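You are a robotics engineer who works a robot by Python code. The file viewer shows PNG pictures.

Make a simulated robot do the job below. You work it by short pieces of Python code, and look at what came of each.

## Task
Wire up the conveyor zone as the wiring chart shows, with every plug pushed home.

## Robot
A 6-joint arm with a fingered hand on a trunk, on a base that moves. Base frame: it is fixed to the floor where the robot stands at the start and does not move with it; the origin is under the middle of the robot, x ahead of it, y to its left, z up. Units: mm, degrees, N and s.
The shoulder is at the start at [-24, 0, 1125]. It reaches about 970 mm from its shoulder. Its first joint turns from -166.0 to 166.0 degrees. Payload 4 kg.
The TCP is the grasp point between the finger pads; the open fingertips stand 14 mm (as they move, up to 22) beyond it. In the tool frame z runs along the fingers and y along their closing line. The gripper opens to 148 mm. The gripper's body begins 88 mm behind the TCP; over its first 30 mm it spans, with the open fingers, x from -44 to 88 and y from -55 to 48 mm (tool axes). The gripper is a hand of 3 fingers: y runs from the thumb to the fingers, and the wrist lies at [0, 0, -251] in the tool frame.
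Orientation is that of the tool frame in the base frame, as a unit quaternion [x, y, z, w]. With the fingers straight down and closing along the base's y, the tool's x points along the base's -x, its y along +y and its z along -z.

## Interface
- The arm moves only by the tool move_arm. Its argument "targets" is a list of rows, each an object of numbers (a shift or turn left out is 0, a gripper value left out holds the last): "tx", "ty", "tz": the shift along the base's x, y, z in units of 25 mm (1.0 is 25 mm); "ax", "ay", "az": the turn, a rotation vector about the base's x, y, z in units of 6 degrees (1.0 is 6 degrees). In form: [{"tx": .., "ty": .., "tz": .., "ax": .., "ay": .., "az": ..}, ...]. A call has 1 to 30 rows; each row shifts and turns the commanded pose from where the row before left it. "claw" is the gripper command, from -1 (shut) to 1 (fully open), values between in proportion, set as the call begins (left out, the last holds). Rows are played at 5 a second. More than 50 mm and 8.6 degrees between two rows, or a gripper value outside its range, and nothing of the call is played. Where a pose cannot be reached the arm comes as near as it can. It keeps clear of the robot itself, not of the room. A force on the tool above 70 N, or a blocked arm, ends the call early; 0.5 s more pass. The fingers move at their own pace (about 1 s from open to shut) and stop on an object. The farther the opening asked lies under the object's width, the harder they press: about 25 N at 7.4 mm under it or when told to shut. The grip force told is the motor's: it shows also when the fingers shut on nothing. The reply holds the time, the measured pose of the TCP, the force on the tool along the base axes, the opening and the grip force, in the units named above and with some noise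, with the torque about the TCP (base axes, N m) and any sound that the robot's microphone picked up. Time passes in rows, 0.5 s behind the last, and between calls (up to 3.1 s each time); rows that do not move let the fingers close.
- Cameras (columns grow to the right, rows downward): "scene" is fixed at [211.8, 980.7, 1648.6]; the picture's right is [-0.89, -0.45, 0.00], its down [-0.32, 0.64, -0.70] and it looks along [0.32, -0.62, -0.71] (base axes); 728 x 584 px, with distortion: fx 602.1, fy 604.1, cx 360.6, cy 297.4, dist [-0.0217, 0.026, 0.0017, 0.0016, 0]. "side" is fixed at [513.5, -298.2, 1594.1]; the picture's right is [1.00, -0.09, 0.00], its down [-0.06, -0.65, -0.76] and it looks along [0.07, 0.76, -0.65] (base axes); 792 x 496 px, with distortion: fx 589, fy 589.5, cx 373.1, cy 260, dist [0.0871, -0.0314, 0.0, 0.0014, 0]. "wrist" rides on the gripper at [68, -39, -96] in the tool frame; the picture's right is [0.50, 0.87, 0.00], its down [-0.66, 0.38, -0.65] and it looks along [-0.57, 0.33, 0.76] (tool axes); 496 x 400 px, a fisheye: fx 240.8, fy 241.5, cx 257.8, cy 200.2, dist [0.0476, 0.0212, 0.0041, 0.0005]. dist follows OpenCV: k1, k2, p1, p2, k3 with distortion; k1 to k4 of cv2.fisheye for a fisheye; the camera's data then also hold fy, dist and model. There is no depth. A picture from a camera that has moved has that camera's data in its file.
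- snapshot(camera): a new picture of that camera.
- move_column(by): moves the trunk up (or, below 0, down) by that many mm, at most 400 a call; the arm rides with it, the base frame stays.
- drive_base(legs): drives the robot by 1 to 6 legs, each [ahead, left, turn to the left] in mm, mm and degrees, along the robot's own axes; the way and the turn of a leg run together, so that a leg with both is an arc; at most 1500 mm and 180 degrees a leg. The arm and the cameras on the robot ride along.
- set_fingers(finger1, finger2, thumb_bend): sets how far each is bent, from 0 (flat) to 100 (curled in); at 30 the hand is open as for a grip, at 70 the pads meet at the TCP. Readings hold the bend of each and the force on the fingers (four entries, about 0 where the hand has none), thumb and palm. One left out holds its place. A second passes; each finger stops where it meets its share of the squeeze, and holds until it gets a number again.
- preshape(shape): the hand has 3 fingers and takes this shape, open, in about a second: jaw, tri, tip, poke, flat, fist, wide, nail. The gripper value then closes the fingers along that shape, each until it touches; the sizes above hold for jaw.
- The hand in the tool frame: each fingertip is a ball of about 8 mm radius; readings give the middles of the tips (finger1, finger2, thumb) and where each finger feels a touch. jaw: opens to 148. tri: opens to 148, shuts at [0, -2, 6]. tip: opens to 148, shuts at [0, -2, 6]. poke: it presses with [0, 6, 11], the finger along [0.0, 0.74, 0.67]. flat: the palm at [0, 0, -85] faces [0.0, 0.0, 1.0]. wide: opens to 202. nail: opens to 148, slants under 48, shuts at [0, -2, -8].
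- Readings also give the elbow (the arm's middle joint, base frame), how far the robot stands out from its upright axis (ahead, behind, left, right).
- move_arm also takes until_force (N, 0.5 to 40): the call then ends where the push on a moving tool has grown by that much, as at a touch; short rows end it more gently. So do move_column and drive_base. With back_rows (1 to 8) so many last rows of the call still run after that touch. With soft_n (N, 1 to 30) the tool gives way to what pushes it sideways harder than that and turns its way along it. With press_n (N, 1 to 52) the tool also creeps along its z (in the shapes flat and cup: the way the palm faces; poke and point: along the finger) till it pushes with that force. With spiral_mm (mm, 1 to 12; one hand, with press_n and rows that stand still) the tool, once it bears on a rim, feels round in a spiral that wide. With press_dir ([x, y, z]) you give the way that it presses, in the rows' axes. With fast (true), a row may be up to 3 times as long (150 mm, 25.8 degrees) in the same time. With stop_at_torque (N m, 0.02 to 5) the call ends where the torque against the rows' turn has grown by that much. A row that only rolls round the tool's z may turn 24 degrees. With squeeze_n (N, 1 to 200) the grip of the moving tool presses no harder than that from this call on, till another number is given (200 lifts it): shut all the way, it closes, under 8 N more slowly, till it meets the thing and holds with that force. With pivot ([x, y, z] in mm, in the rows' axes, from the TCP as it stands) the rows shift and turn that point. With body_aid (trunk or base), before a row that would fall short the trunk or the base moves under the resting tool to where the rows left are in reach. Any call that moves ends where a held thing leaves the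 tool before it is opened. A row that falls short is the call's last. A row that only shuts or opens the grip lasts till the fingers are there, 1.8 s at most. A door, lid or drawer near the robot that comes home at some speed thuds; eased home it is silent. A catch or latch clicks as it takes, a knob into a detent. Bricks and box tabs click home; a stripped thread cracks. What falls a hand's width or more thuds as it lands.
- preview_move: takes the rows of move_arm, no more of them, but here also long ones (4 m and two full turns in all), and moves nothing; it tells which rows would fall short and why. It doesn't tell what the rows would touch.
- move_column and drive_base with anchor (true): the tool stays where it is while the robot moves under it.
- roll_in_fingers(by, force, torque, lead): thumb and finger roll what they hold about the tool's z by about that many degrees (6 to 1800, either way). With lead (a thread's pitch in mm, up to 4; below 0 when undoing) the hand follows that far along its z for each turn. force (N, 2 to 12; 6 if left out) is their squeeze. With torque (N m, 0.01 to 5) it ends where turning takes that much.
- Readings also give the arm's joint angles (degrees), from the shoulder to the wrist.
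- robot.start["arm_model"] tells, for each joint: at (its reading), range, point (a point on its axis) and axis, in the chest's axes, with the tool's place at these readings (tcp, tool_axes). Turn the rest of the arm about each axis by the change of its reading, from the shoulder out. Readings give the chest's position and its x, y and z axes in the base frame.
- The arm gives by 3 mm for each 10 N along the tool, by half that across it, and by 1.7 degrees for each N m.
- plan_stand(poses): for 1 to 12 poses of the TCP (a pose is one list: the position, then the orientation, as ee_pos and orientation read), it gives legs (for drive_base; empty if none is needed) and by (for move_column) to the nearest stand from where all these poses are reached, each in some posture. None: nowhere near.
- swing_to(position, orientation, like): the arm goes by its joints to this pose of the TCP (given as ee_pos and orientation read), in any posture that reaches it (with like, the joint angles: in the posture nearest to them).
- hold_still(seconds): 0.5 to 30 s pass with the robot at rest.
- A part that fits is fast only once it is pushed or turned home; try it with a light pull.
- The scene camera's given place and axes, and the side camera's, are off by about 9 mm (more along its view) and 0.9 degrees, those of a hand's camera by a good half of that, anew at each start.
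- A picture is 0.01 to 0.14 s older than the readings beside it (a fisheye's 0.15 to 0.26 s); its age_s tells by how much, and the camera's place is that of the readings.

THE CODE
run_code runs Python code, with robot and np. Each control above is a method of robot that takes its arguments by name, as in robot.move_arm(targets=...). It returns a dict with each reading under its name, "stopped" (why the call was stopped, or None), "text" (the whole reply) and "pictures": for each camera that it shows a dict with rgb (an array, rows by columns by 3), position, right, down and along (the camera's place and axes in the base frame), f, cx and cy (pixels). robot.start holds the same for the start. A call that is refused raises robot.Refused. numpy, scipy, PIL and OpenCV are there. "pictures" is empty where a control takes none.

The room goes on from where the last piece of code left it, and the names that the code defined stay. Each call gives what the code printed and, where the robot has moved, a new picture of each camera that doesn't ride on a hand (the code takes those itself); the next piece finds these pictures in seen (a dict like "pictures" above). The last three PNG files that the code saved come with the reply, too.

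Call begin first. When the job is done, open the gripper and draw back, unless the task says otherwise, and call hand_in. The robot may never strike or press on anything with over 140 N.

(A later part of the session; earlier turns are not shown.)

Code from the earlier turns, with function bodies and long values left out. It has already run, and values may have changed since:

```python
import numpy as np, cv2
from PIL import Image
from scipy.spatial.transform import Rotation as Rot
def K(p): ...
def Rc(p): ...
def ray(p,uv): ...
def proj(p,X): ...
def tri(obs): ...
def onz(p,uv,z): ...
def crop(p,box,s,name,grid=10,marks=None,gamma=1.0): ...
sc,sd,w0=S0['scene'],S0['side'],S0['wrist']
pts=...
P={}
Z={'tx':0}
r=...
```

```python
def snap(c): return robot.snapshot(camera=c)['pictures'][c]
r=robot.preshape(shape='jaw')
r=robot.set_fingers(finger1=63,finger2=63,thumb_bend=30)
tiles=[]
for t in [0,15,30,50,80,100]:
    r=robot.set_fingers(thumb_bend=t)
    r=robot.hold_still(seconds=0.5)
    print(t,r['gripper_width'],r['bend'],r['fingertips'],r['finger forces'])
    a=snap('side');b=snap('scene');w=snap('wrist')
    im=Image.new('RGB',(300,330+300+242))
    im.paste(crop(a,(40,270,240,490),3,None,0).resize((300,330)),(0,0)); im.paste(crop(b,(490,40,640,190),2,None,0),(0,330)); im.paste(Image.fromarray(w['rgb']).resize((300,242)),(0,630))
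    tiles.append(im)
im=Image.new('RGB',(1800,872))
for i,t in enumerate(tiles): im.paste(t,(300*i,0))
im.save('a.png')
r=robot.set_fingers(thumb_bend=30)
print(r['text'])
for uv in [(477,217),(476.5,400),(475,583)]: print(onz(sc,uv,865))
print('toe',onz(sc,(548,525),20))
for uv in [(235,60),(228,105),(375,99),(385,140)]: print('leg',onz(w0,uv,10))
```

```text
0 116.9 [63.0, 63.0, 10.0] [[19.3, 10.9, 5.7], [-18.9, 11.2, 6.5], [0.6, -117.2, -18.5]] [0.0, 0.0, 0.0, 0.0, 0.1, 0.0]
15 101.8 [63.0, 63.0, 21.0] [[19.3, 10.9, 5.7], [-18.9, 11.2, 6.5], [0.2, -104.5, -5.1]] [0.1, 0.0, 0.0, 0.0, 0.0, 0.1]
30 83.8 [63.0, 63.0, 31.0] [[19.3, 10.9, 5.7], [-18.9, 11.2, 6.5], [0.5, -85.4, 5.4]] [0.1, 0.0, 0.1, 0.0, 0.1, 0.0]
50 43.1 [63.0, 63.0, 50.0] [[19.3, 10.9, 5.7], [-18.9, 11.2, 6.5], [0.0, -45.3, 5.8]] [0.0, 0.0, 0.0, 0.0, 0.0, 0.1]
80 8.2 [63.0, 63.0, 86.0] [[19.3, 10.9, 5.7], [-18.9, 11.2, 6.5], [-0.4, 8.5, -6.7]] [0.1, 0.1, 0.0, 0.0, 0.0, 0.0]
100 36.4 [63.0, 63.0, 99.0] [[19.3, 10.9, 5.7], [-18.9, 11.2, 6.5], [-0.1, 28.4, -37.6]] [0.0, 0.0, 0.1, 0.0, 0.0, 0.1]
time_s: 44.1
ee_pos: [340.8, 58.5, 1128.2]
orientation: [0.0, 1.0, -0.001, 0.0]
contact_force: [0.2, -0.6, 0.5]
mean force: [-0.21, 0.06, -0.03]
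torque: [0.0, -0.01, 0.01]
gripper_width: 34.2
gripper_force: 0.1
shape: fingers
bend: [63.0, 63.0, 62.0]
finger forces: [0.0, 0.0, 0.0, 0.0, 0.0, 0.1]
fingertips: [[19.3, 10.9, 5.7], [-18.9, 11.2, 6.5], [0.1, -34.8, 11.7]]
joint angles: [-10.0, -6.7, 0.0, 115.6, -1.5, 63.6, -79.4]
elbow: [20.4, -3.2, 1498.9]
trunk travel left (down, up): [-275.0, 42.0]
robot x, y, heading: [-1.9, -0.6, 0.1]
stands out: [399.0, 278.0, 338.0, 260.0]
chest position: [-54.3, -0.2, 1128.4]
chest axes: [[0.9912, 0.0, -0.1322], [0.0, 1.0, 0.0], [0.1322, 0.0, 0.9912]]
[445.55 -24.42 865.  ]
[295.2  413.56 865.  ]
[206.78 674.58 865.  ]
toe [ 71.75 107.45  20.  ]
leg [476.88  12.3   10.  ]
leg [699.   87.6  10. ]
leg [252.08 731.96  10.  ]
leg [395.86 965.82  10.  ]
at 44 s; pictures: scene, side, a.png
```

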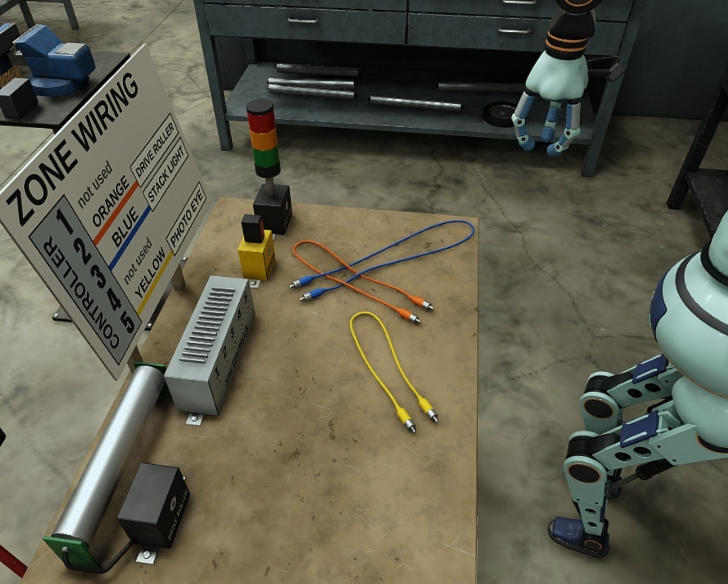

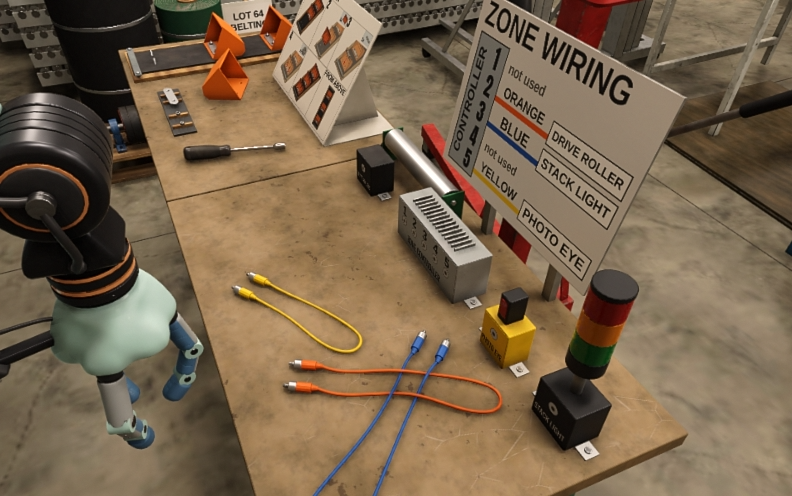

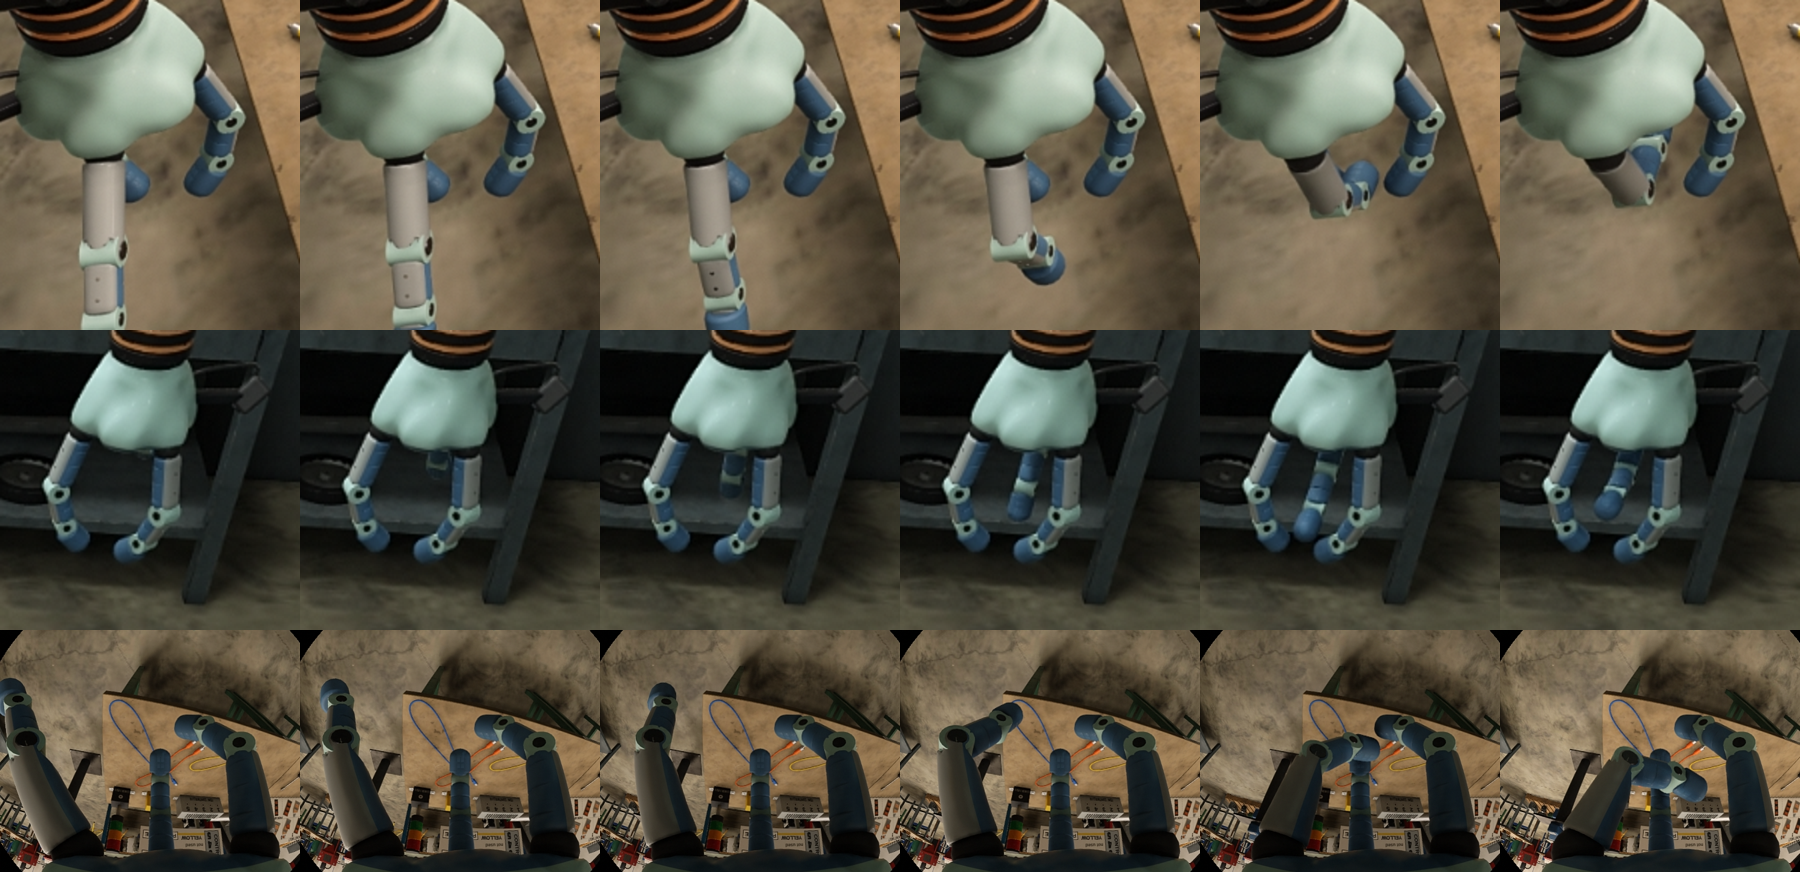

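```python
def ony(p,uv,y):
    d=ray(p,uv); return p['position']+d*(y-p['position'][1])/d[1]
print('belly',ony(sc,(650,312),0),'knee',ony(sc,(564,470),107),'knee2',ony(sc,(580,400),-107))
ANG=18.6
def UV(u,v,z,ang=None):
    a=np.radians(ANG if ang is None else ang); return np.array([u*np.cos(a)-v*np.sin(a),u*np.sin(a)+v*np.cos(a),z])
def toUV(X):
    a=np.radians(ANG); X=np.array(X); return np.array([X[0]*np.cos(a)+X[1]*np.sin(a),-X[0]*np.sin(a)+X[1]*np.cos(a),X[2]])
def Rpl(head,tilt=25):
    # tool +y toward heading (raised by tilt), tool z down-forward
    h=np.radians(head);t=np.radians(tilt)
    f=np.array([np.cos(h),np.sin(h),0]);up=np.array([0,0,1.])
    y=f*np.cos(t)+up*np.sin(t); z=f*np.sin(t)-up*np.cos(t)
    return np.array([np.cross(y,z),y,z]).T
def pose(X,R): return list(map(float,X))+list(map(float,Rot.from_matrix(R).as_quat()))
poses=[pose(UV(765,552,915),Rpl(18.6)),pose(UV(765,-99,915),Rpl(18.6)),pose(UV(765,280,915),Rpl(18.6)),pose([468,267,875],Rpl(175)),pose([385,495,875],Rpl(143)),pose([668,305,875],Rpl(55))]
print(robot.plan_stand(poses=poses))
```

```text
belly [ 66.73   0.   780.77] knee [ 96.41 107.   305.07] knee2 [ 107.96 -107.    316.93]
{'stopped': None, 'text': 'legs: [[225.0, 225.0, 0.0]]\nby: -100.0', 'legs': [[225.0, 225.0, 0.0]], 'by': -100.0, 'pictures': {}}
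at 44 s; pictures: scene, side
```

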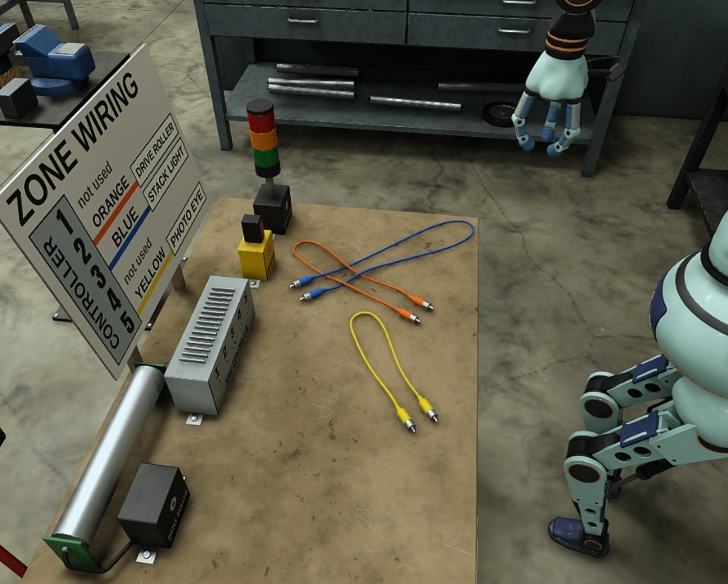

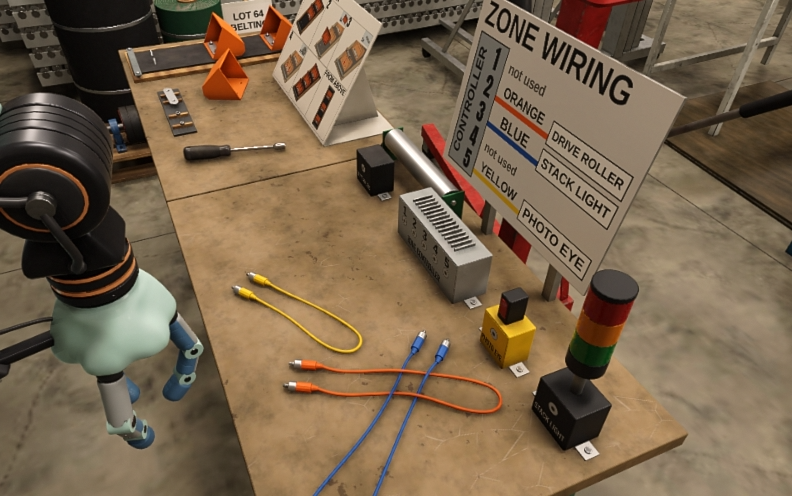

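```python
r=robot.preshape(shape='jaw')
r=robot.drive_base(legs=[[0,0,18.6],[0,230,0],[205,0,0]])
print(r['text'])
```

```text
time_s: 50.4
ee_pos: [427.1, 449.4, 1129.4]
orientation: [-0.159, 0.987, 0.0, 0.0]
contact_force: [0.2, 0.0, -0.7]
torque: [0.03, 0.01, -0.01]
gripper_width: 146.8
gripper_force: 0.1
shape: jaw
bend: [30.0, 30.0, 30.0]
finger forces: [0.0, 0.0, 0.0, 0.0, 0.0, 0.0]
fingertips: [[71.3, 41.6, 5.8], [-70.4, 41.6, 6.4], [-0.4, -82.5, 5.7]]
joint angles: [-10.0, -6.7, 0.0, 115.6, -1.5, 63.6, -79.4]
elbow: [137.9, 291.8, 1501.1]
trunk travel left (down, up): [-275.0, 42.0]
robot x, y, heading: [122.9, 286.3, 18.2]
stands out: [424.0, 277.0, 338.0, 260.0]
chest position: [71.5, 270.2, 1130.4]
chest axes: [[0.9412, 0.3106, -0.1328], [-0.3134, 0.9496, 0.0], [0.1261, 0.0416, 0.9911]]
at 50 s; pictures: scene, side
```

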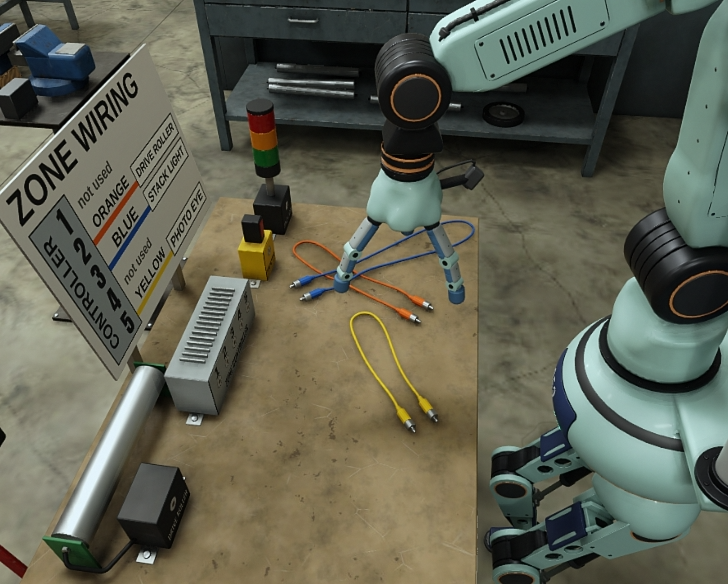

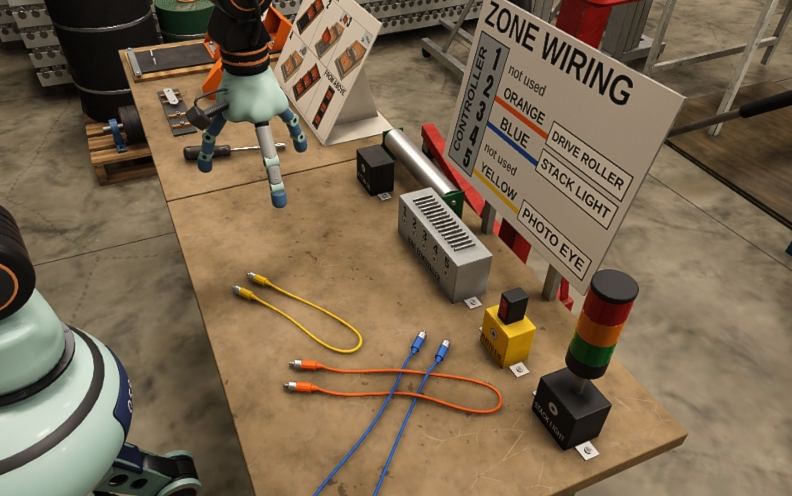

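```python
LAST={'r':r}
def st(r):
    LAST['r']=r; return r
def cur():
    r=LAST['r']; return np.array(r['ee_pos'],float),Rot.from_quat(r['orientation']).as_matrix()
def rows_between(X0,R0,X1,R1,step=30,astep=6):
    d=np.array(X1,float)-X0; rv=Rot.from_matrix(R1@R0.T).as_rotvec(degrees=True)
    n=int(max(1,np.ceil(np.linalg.norm(d)/step),np.ceil(np.linalg.norm(rv)/astep)))
    row={'tx':d[0]/n/25,'ty':d[1]/n/25,'tz':d[2]/n/25,'ax':rv[0]/n/6,'ay':rv[1]/n/6,'az':rv[2]/n/6}
    return [{k:float(v) for k,v in row.items()}]*n
def brief(r):
    print('t',r['time_s'],'uvz',toUV(r['ee_pos']),'F',toUV(r.get('mean force',r['contact_force'])),'J',r['joint angles'],'stop',r['stopped'],[l for l in r['text'].split('\n') if 'sound' in l.lower() or 'short' in l.lower() or 'hear' in l.lower()])
def go(X,R=None,step=30,astep=6,settle=0,quiet=False,**kw):
    X0,R0=cur()
    if R is None: R=R0
    rows=rows_between(X0,R0,X,R,step,astep)+[Z]*settle
    while rows:
        r=st(robot.move_arm(targets=rows[:30],**kw)); rows=rows[30:]
        if r['stopped']: break
    if not quiet or r['stopped']: brief(r)
    return r
def prev(X,R):
    X0,R0=cur(); return robot.preview_move(targets=rows_between(X0,R0,X,R,60,12))['text']
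VIEWS=[]
def view(keep=True):
    r=st(robot.hold_still(seconds=0.5))
    w=snap('wrist'); X,R=cur()
    v={'w':w,'X':X,'R':R,'r':r,'scene':snap('scene'),'side':snap('side')}
    if keep: VIEWS.append(v)
    return v
def sheet(imgs,name,cols=2,s=1.5):
    w,h=int(496*s),int(400*s)
    im=Image.new('RGB',(w*cols,h*((len(imgs)+cols-1)//cols)))
    for i,a in enumerate(imgs): im.paste(Image.fromarray(a).resize((w,h),Image.BICUBIC),(w*(i%cols),h*(i//cols)))
    im.save(name)
view()
for (u,v,z,h,t) in [(620,300,1000,78.6,0),(650,480,980,60,0),(660,300,960,40,10),(640,120,980,78.6,0),(640,-40,980,95,0)]:
    r=go(UV(u,v,z),Rpl(h,t))
    if r['stopped']: break
    view()
sheet([v['w']['rgb'] for v in VIEWS],'a.png',3,1.3)
```

```text
t 52.3 uvz [619.15 297.88 998.5 ] F [0.03 0.73 0.6 ] J [-9.4, 13.1, 0.0, 113.5, -1.7, 46.0, -49.6] stop None []
t 54.6 uvz [651.68 481.38 978.  ] F [-0.76 -0.06  0.6 ] J [-29.4, 27.0, 0.0, 95.1, -4.9, 51.8, -9.7] stop None []
t 56.9 uvz [658.43 299.53 962.1 ] F [ 0.57 -1.14  0.  ] J [-7.1, 16.8, 0.0, 116.1, 3.6, 29.8, -17.8] stop None []
t 59.2 uvz [641.32 122.65 980.1 ] F [0.35 0.73 0.1 ] J [13.9, 18.7, 0.0, 108.2, 2.6, 45.8, -75.6] stop None []
t 61.3 uvz [640.28 -41.59 980.  ] F [-0.03 -0.73  0.5 ] J [31.6, 27.4, 0.0, 94.6, 5.1, 51.9, -111.3] stop None []
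at 62 s; pictures: scene, side, a.png
```

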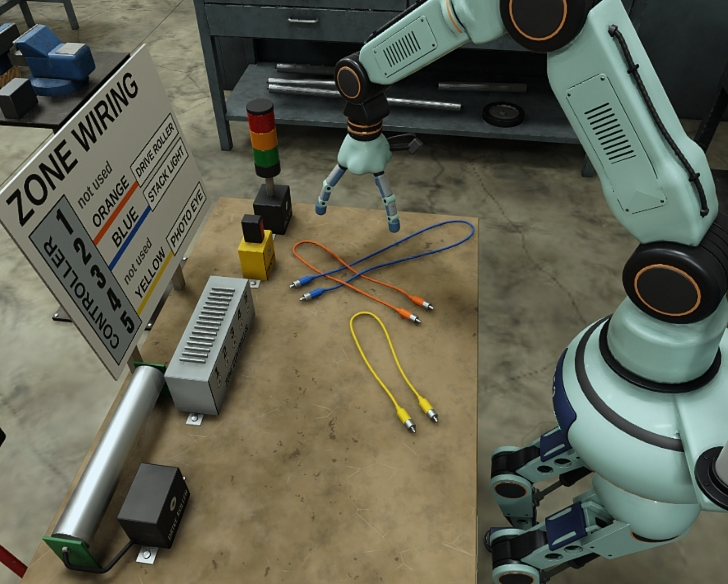

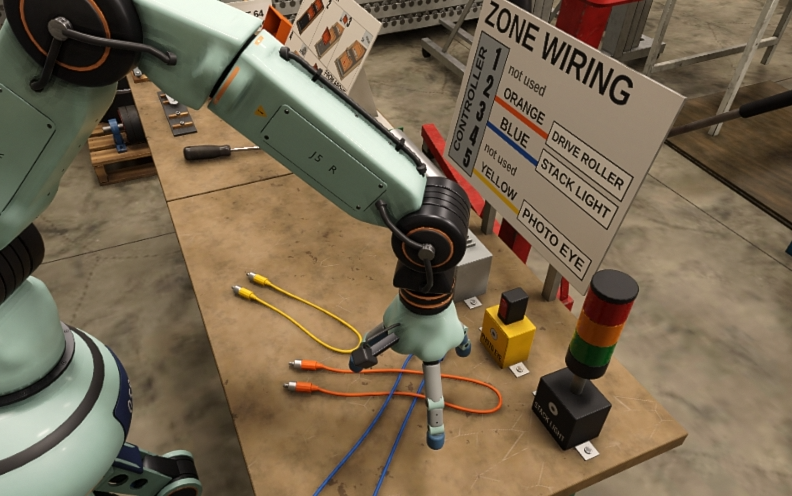

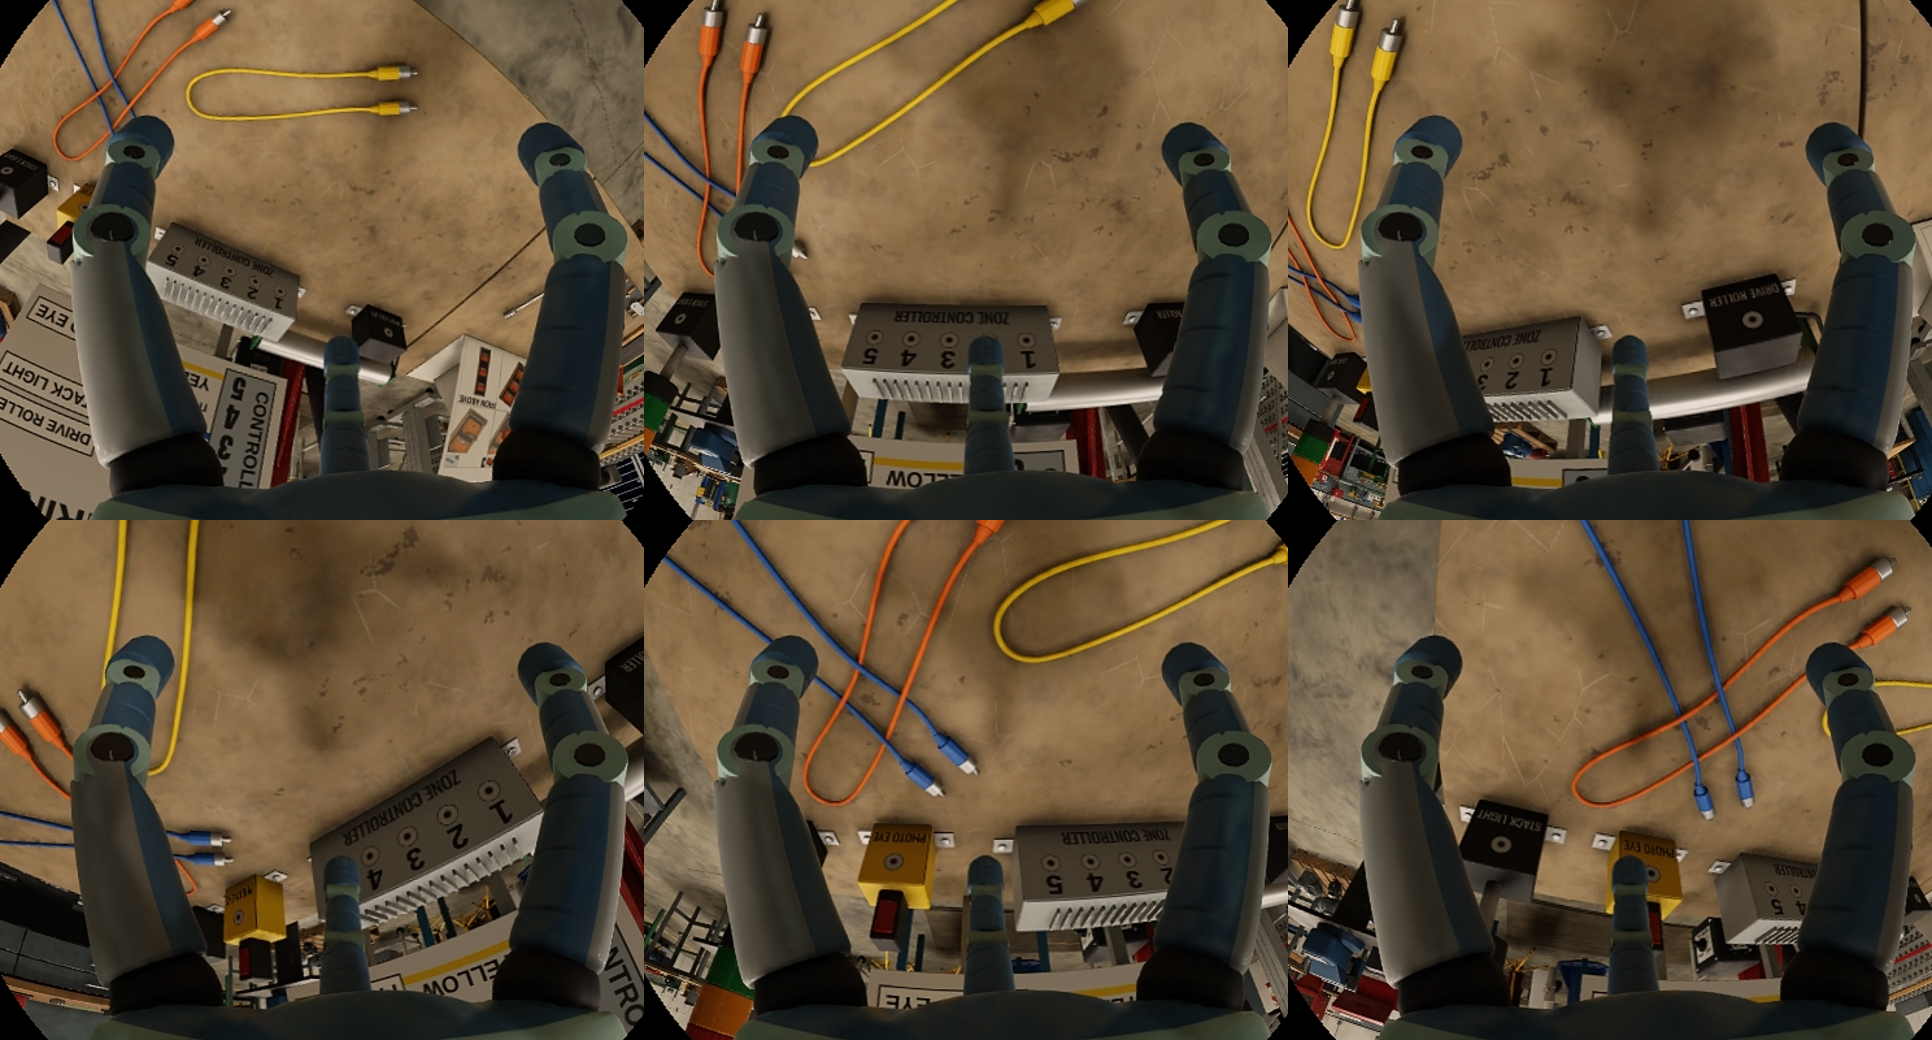

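```python
for (u,v,z,h,t) in [(690,-90,950,30,20),(690,40,945,18.6,25),(690,200,945,18.6,25),(690,330,945,18.6,25),(690,540,945,18.6,25),(660,560,960,100,10),(600,380,960,140,20),(560,220,960,170,15),(600,250,1000,110,-10)]:
    r=go(UV(u,v,z),Rpl(h,t))
    if r['stopped']: break
    view()
sheet([v['w']['rgb'] for v in VIEWS[6:]],'a.png',3,1.3)
for v in VIEWS:
    w=v['w']; print(v['R'].T@(w['position']-v['X']), Rot.from_matrix(v['R'].T@Rc(w)).as_rotvec(degrees=True), v['X'])
```

```text
t 64.5 uvz [689.87 -91.42 949.8 ] F [ 0.92 -0.1   1.1 ] J [39.4, 32.9, 0.0, 94.4, 34.1, 38.3, -76.0] stop None []
t 66.5 uvz [690.23  41.62 944.9 ] F [ 0.54  0.03 -0.8 ] J [25.7, 22.3, 0.0, 115.6, 48.0, 18.4, -69.1] stop None []
t 68.8 uvz [688.97 199.36 946.1 ] F [-0.03  0.54  0.5 ] J [4.6, 17.1, 0.0, 124.4, 25.0, 6.4, -29.1] stop None []
t 70.8 uvz [689.83 330.75 944.2 ] F [ 0.66 -0.22 -0.2 ] J [-14.4, 18.8, 0.0, 122.1, -47.7, 10.5, 59.4] stop None []
t 73.1 uvz [692.1  538.79 943.9 ] F [-0.44 -0.06 -1.  ] J [-38.3, 29.9, 0.0, 102.7, -44.3, 28.3, 73.9] stop None []
t 76.7 uvz [660.13 559.15 961.1 ] F [ 0.54  1.29 -0.3 ] J [-32.2, 31.2, 0.0, 91.9, 5.3, 44.0, -53.5] stop None []
t 79.0 uvz [597.98 380.44 959.3 ] F [-0.79  1.11 -0.6 ] J [-9.8, 21.6, 0.0, 110.6, 22.5, 50.6, -128.3] stop None []
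t 81.1 uvz [559.89 220.22 960.2 ] F [ 0.66  0.09 -0.1 ] J [5.7, 17.3, 0.0, 116.7, 8.3, 52.6, -163.2] stop None []
t 84.2 uvz [ 600.8   250.87 1000.1 ] F [ 0.22  0.35 -0.1 ] J [-9.1, 10.8, 0.0, 117.7, -15.9, 46.1, -71.5] stop None []
[ 68.46 -41.08 -96.1 ] [-36.95 -21.27  57.29] [ 427.   449.3 1129.6]
[ 68.35 -39.47 -96.81] [-36.83 -21.28  57.4 ] [491.6 479.8 998.8]
[ 68.24 -39.58 -96.67] [-37.02 -21.45  57.43] [464.2 663.6 978.2]
[ 67.94 -38.13 -96.64] [-36.82 -21.3   57.49] [528.4 494.3 962.1]
[ 67.05 -40.48 -96.63] [-37.01 -21.34  57.29] [568.6 321.  980. ]
[ 68.3 -40.3 -96.5] [-37.11 -21.19  57.3 ] [620.  165.2 980.1]
[ 67.39 -39.19 -97.11] [-36.98 -21.52  57.32] [683.  133.5 949.9]
[ 66.84 -40.7  -97.15] [-37.11 -21.28  57.41] [640.9 259.4 944.8]
[ 68.13 -39.29 -96.5 ] [-36.79 -21.29  57.39] [589.3 408.8 946.1]
[ 66.96 -39.33 -95.96] [-36.73 -21.51  57.29] [548.3 533.5 944. ]
[ 66.38 -40.21 -97.25] [-36.93 -21.22  57.34] [482.8 731.2 944.8]
[ 68.7  -39.48 -96.32] [-36.82 -21.18  57.37] [447.2 740.4 960.8]
[ 69.58 -38.08 -95.64] [-37.04 -21.39  57.33] [445.3 551.2 959.5]
[ 66.92 -39.7  -96.57] [-36.97 -21.46  57.41] [460.3 387.7 960. ]
[ 66.99 -39.54 -96.23] [-36.91 -21.31  57.45] [ 489.   429.3 1000. ]
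at 85 s; pictures: scene, side, a.png
```

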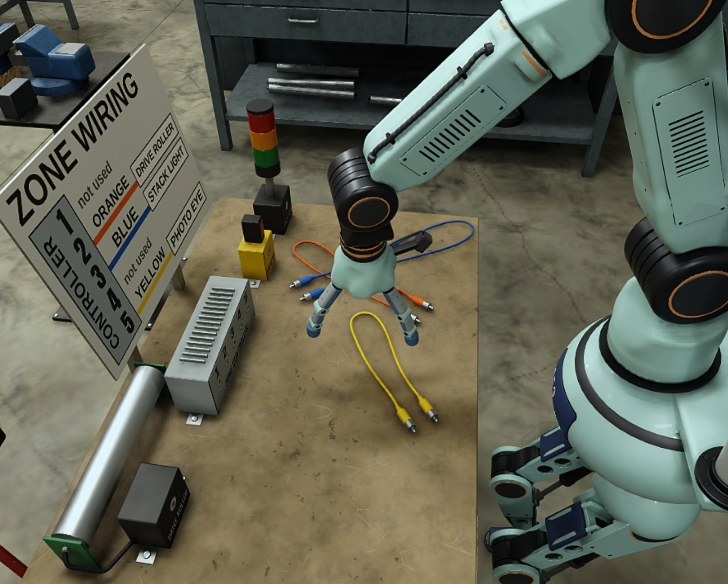

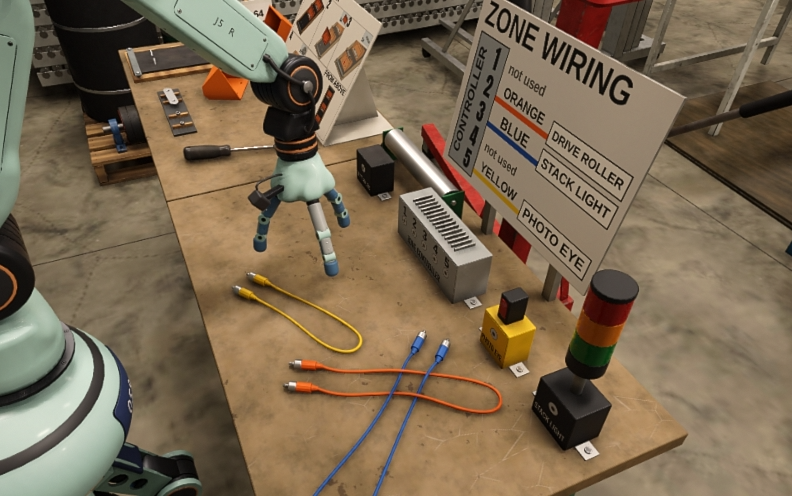

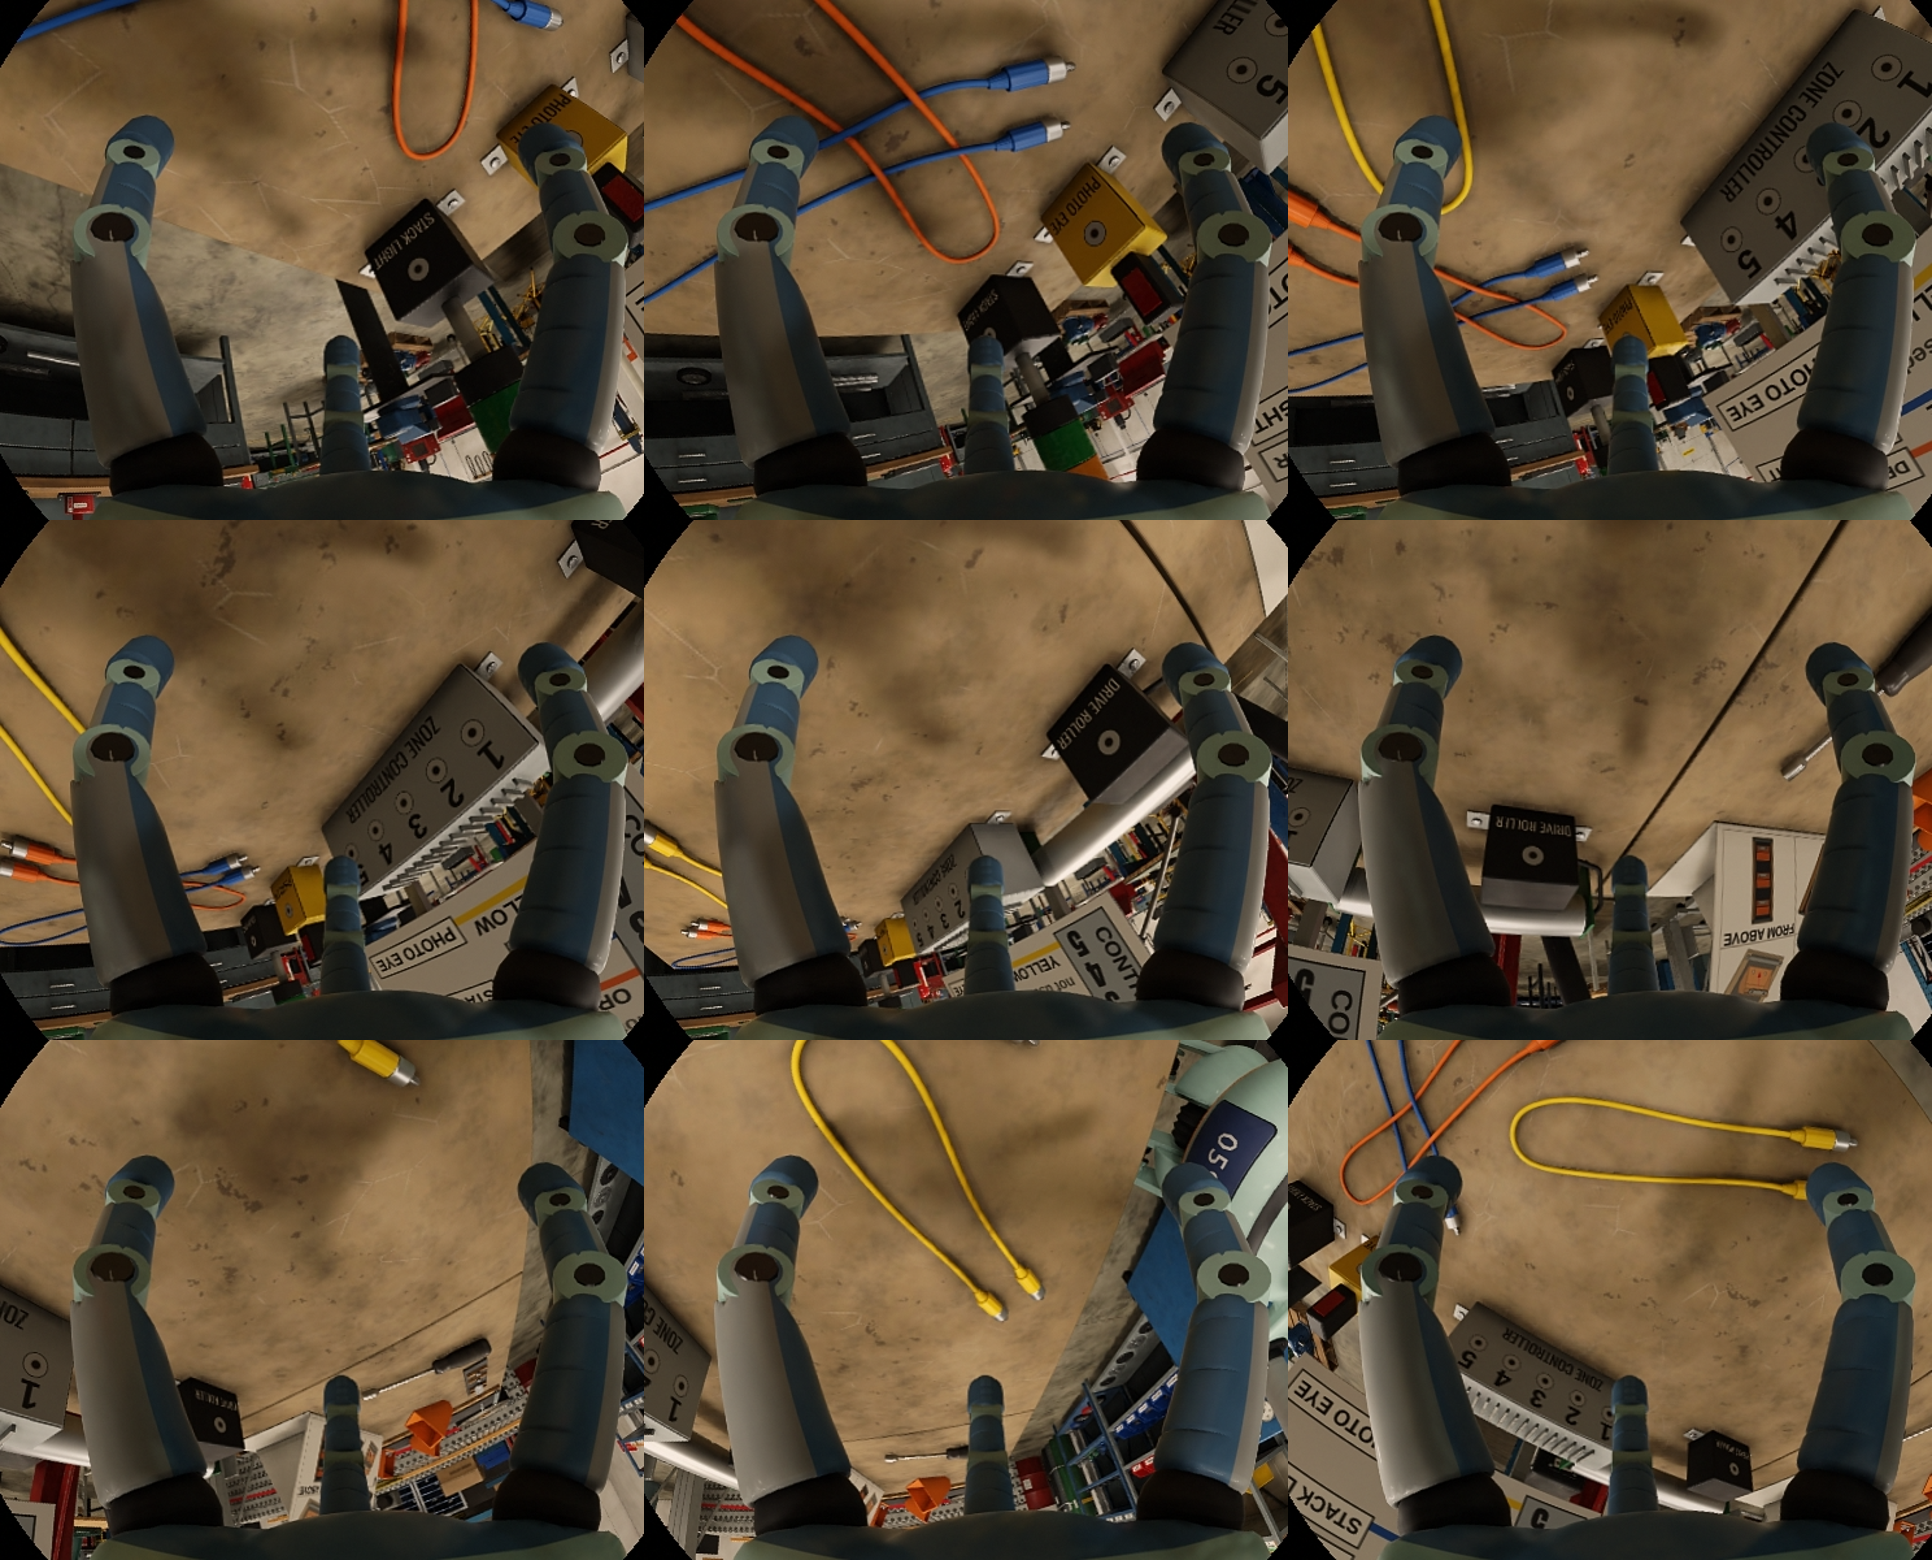

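```python
for i in range(3):
    r=st(robot.hold_still(seconds=0.5)); w=snap('wrist'); print(r['ee_pos'],r['orientation'],w['position'],w['along']*100)
# hand-read socket pixels (sheet coords /1.3)
def sh(i,x,y):
    j=i if i<6 else i-6
    return ((x-644*(j%3)+.5)/(644/496)-.5,(y-520*(j//3)+.5)/1.3-.5)
raw={0:{'s5':(177,249),'s4':(203,260),'s3':(230,271),'s2':(255,282),'s1':(280,292),'dr':(385,332)},
1:{'s5':(875,337),'s4':(911,338),'s3':(949,339),'s1':(1026,340),'sl':(680,319)},
2:{'s1':(1548,357),'s2':(1517,360),'dr':(1752,320)},
3:{'s1':(489,791),'s2':(448,814),'s3':(408,836),'s4':(370,856),'pe':(238,917)},
4:{'pe':(893,862),'s5':(1051,862),'s4':(1091,861),'s3':(1127,860),'s2':(1161,857)},
5:{'sl':(1500,844),'pe':(1652,874),'s5':(1771,889),'s4':(1795,891)},
6:{'sl':(418,269)},7:{'pe':(1094,234),'s5':(1241,69)},
8:{'s5':(1731,240),'s4':(1767,201),'s2':(1848,113),'s1':(1886,68)},
9:{'s1':(472,733),'s2':(436,770),'s3':(404,803),'s4':(376,831)},
10:{'dr':(1108,742)},11:{'dr':(1533,855)},12:{'s1':(35,1364),'dr':(222,1425)},
14:{'s5':(1478,1344),'s4':(1510,1361),'s3':(1543,1379),'s2':(1576,1396),'dr':(1733,1470)}}
def darkc(rgb,uv,rad=3):
    g=rgb.astype(float).mean(2); s=6
    c=np.array(uv,float)
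    for it in range(4):
        pt=cv2.getRectSubPix(g.astype(np.float32),(2*rad+1,2*rad+1),tuple(map(float,c)))
        yy,xx=np.mgrid[-rad:rad+1,-rad:rad+1]
        m=(xx**2+yy**2<=rad**2+1)
        hi=np.percentile(pt[m],70); wgt=np.clip(hi-pt,0,None)*m; wgt=wgt**1.5
        c=c+np.array([(wgt*xx).sum(),(wgt*yy).sum()])/wgt.sum()
    return c
OBS=[];tiles=[]
for i,d in raw.items():
    for k,xy in d.items():
        uv=sh(i,*xy); c=darkc(VIEWS[i]['w']['rgb'],uv)
        if np.linalg.norm(c-uv)>1.5: print('moved',i,k,c-uv); continue
        OBS.append((i,k,c))
        b=np.round(c).astype(int); tiles.append(crop(VIEWS[i]['w'],(b[0]-12,b[1]-12,b[0]+13,b[1]+13),6,None,0,c,.7))
im=Image.new('RGB',(1500,150*((len(tiles)+9)//10)))
for i,t in enumerate(tiles): im.paste(t,(150*(i%10),150*(i//10)))
im.save('a.png')
from scipy.optimize import least_squares
names=['s1','s2','s3','s4','s5','pe','sl','dr']
def corr(p,x):
    q=dict(p); R=Rc(p); q['position']=p['position']+R@x[:3]; R2=R@Rot.from_rotvec(x[3:6],degrees=True).as_matrix()
    q['right'],q['down'],q['along']=R2.T; return q
def res(x):
    o=[]
    for i,k,c in OBS:
        o+=list(proj(corr(VIEWS[i]['w'],x[:6]),x[6+3*names.index(k):9+3*names.index(k)])-c)
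    return np.r_[o,x[:3]/5*.3,x[3:6]/.6*.3]
x0=np.r_[np.zeros(6),np.concatenate([P[k] for k in names])]
sol=least_squares(res,x0,loss='soft_l1',f_scale=.5)
print(sol.x[:6],np.std(res(sol.x)[:-6]),np.sqrt(np.diag(np.linalg.inv(sol.jac.T@sol.jac)))[:6]*.3)
for j,k in enumerate(names): print(k,sol.x[6+3*j:9+3*j],toUV(sol.x[6+3*j:9+3*j]))
for (i,k,c),e in zip(OBS,res(sol.x)[:-6].reshape(-1,2)): print(i,k,e,end='; ')
```

```text
[489.0, 429.3, 1000.0] [-0.174, 0.981, -0.086, 0.018] [ 433.2  385.3 1101.3] [ 47.    37.34 -79.98]
[488.9, 429.3, 1000.0] [-0.174, 0.981, -0.086, 0.018] [ 433.2  385.3 1101.3] [ 47.    37.34 -79.98]
[488.9, 429.3, 1000.0] [-0.174, 0.981, -0.086, 0.018] [ 433.2  385.3 1101.3] [ 47.    37.34 -79.98]
moved 0 dr [-2.34  1.14]
moved 1 sl [2.88 3.09]
moved 14 s3 [1.34 1.13]
moved 14 s2 [1.17 1.42]
moved 14 dr [-3.84  1.66]
[-4.46  3.1   2.75 -0.07  0.36 -0.68] 0.5193500913059562 [0.7  0.7  0.74 0.09 0.11 0.05]
s1 [659.93 587.01 910.13] [812.7  345.86 910.13]
s2 [672.69 549.58 910.3 ] [812.85 306.31 910.3 ]
s3 [685.67 511.27 910.04] [812.93 265.87 910.04]
s4 [698.26 473.77 910.22] [812.9  226.31 910.22]
s5 [711.84 435.73 909.56] [813.64 185.92 909.56]
pe [759.45 293.46 910.02] [813.39  35.9  910.02]
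sl [798.68 154.29 914.27] [ 806.17 -108.52  914.27]
dr [596.35 776.03 911.06] [812.72 545.28 911.06]
0 s5 [0.33 0.21]; 0 s4 [0.48 0.1 ]; 0 s3 [0.27 0.08]; 0 s2 [0.46 0.13]; 0 s1 [0.3  0.18]; 1 s5 [0.97 0.42]; 1 s4 [1.1  0.46]; 1 s3 [0.91 0.33]; 1 s1 [0.91 0.2 ]; 2 s1 [-0.17 -0.55]; 2 s2 [ 0.   -0.33]; 2 dr [ 0.51 -0.27]; 3 s1 [-1.28 -0.29]; 3 s2 [-0.85 -0.41]; 3 s3 [-1.33 -0.15]; 3 s4 [-0.93 -0.26]; 3 pe [-0.46 -0.09]; 4 pe [-0.42 -0.22]; 4 s5 [-0.5 -0.3]; 4 s4 [-0.05 -0.19]; 4 s3 [-0.28 -0.18]; 4 s2 [ 0.19 -0.03]; 5 sl [-0.13 -0.39]; 5 pe [-0.27  0.13]; 5 s5 [-0.64 -0.09]; 5 s4 [-0.02  0.14]; 6 sl [0.33 0.08]; 7 pe [ 1.64 -0.34]; 7 s5 [ 1.08 -0.27]; 8 s5 [-0.48  0.24]; 8 s4 [-0.24  0.2 ]; 8 s2 [0.01 0.79]; 8 s1 [-0.19 -0.04]; 9 s1 [ 0.37 -0.03]; 9 s2 [0.63 0.02]; 9 s3 [0.2  0.23]; 9 s4 [0.47 0.18]; 10 dr [-0.79  0.02]; 11 dr [0.15 0.08]; 12 s1 [-0.78  0.46]; 12 dr [-1.01  1.24]; 14 s5 [-0.15 -0.32]; 14 s4 [-0.   -0.16];
at 86 s; pictures: scene, side, a.png
```

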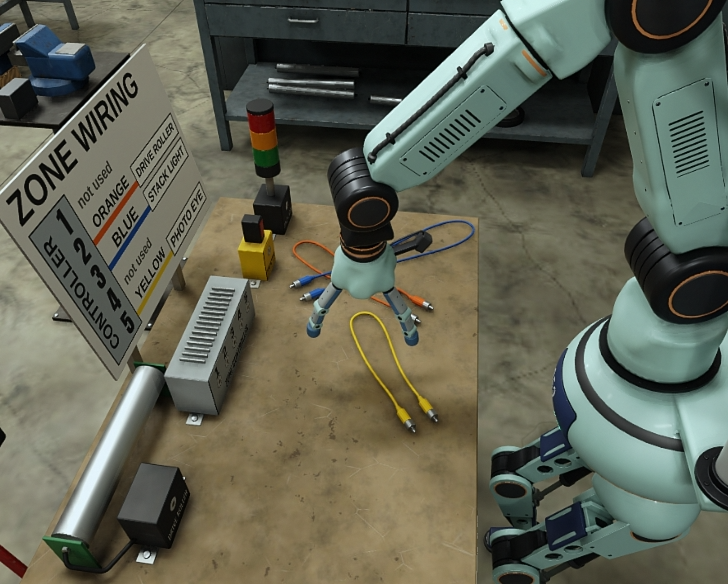

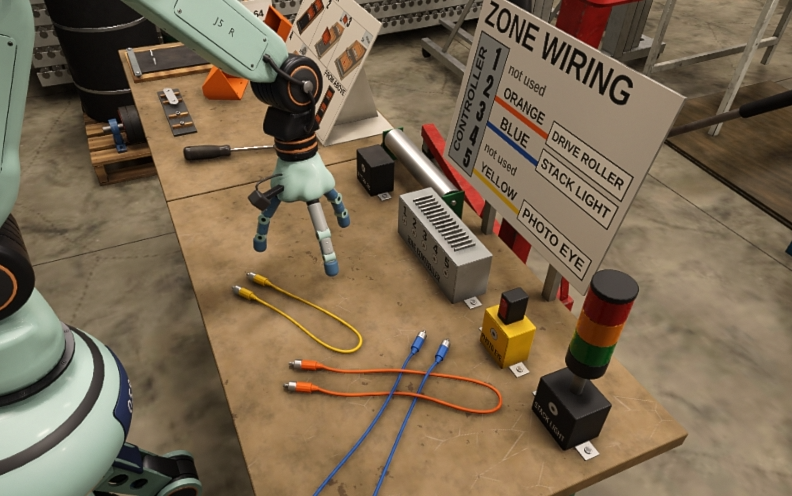

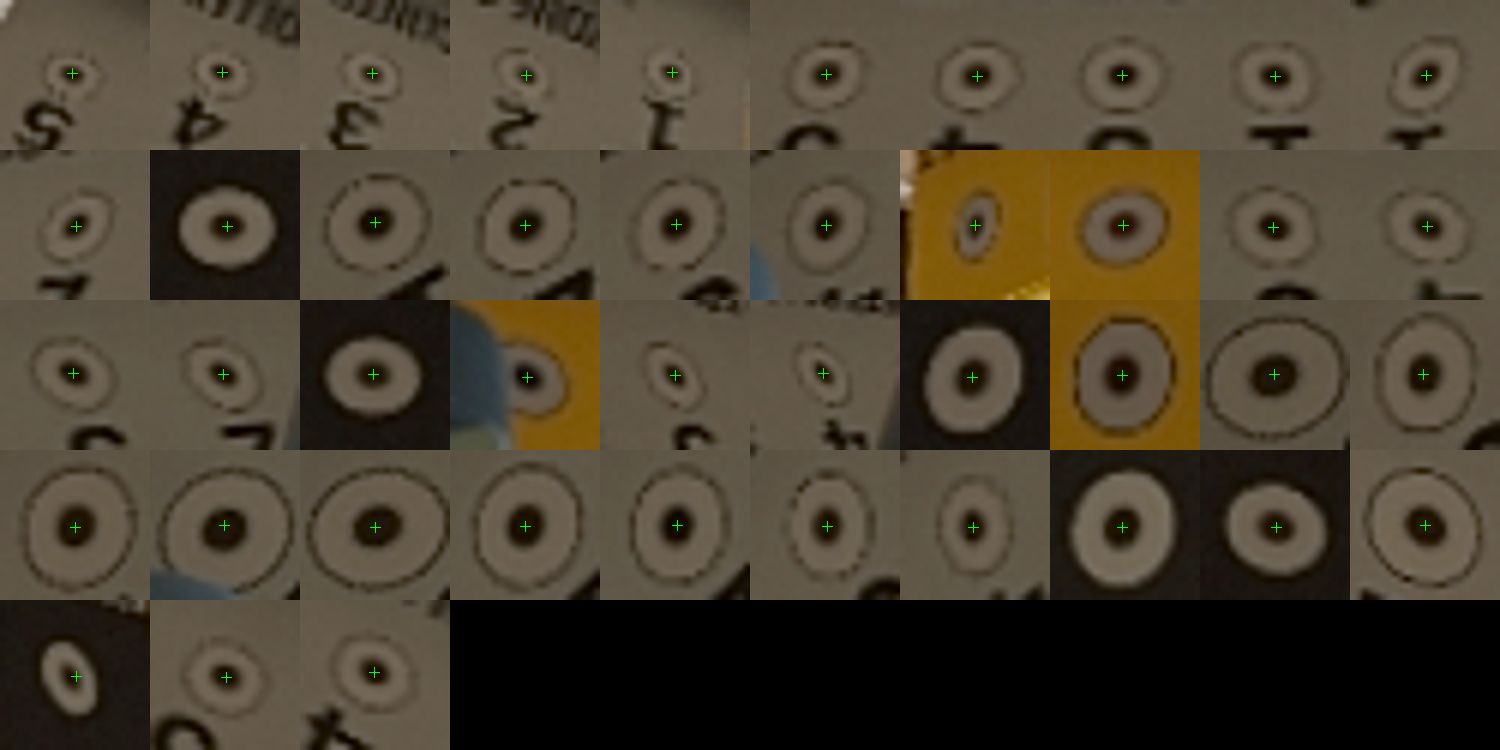

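```python
off0=np.mean([v['R'].T@(v['w']['position']-v['X']) for v in VIEWS],0)
rot0=Rot.from_matrix([v['R'].T@Rc(v['w']) for v in VIEWS]).mean().as_matrix()
def camfrom(v,x,al=1.0,be=1.0):
    q=dict(v['w']); R=v['R']@rot0
    q['position']=al*(v['X']+v['R']@off0)+(1-al)*v['w']['position']
    R=Rot.from_rotvec(be*Rot.from_matrix(R@Rc(v['w']).T).as_rotvec()).as_matrix()@Rc(v['w'])
    q['right'],q['down'],q['along']=R.T
    return corr(q,x)
for al,be in [(0,0),(1,1),(1,0),(.5,.5),(0,1)]:
    def res(x):
        o=[]
        cams={i:camfrom(VIEWS[i],x[:6],al,be) for i in raw}
        for i,k,c in OBS:
            o+=list(proj(cams[i],x[6+3*names.index(k):9+3*names.index(k)])-c)
        return np.r_[o,x[:3]/5*.3,x[3:6]/.6*.3]
    s=least_squares(res,sol.x)
    print(al,be,s.x[:6],np.std(res(s.x)[:-6]))
    print(np.array([toUV(s.x[6+3*j:9+3*j]) for j in range(8)]).T)
```

```text
0 0 [-4.17  3.56  2.46 -0.03  0.3  -0.66] 0.5085355439737467
[[ 812.8   812.78  813.22  813.01  813.57  813.18  806.16  812.68]
 [ 345.84  306.3   265.82  226.13  185.7    35.52 -108.59  545.28]
 [ 910.57  910.71  910.33  910.54  909.92  910.17  914.69  911.37]]
1 1 [-4.57  4.45  2.11  0.05  0.37 -0.54] 0.44684991940869273
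[[ 814.21  813.21  812.85  813.27  813.2   813.54  814.57  815.75]
 [ 345.48  306.02  265.7   225.65  185.6    35.59 -110.72  545.2 ]
 [ 910.87  911.33  911.57  911.22  910.87  910.2   909.66  910.57]]
1 0 [-3.94  4.22  2.03  0.06  0.35 -0.62] 0.4630324314747068
[[ 813.54  812.41  812.11  812.23  812.72  812.64  807.04  815.8 ]
 [ 345.99  306.7   266.5   226.57  186.27   36.8  -108.06  545.99]
 [ 910.92  911.37  911.35  911.34  911.15  911.09  914.37  910.52]]
0.5 0.5 [-4.38  3.99  2.3   0.01  0.33 -0.6 ] 0.40989032406849957
[[ 813.5   812.99  813.04  813.14  813.38  813.36  810.31  814.21]
 [ 345.66  306.16  265.76  225.88  185.64   35.56 -109.64  545.24]
 [ 910.7   911.    910.93  910.86  910.38  910.16  912.19  910.96]]
0 1 [-4.79  3.74  2.55 -0.04  0.31 -0.57] 0.5688647840848234
[[ 813.5   813.58  813.98  814.05  814.06  814.08  813.81  812.64]
 [ 345.34  305.62  265.03  225.21  185.02   34.32 -111.28  544.51]
 [ 910.48  910.65  910.53  910.4   909.62  909.26  909.9   911.4 ]]
at 86 s; pictures: none, as the robot has not moved
```

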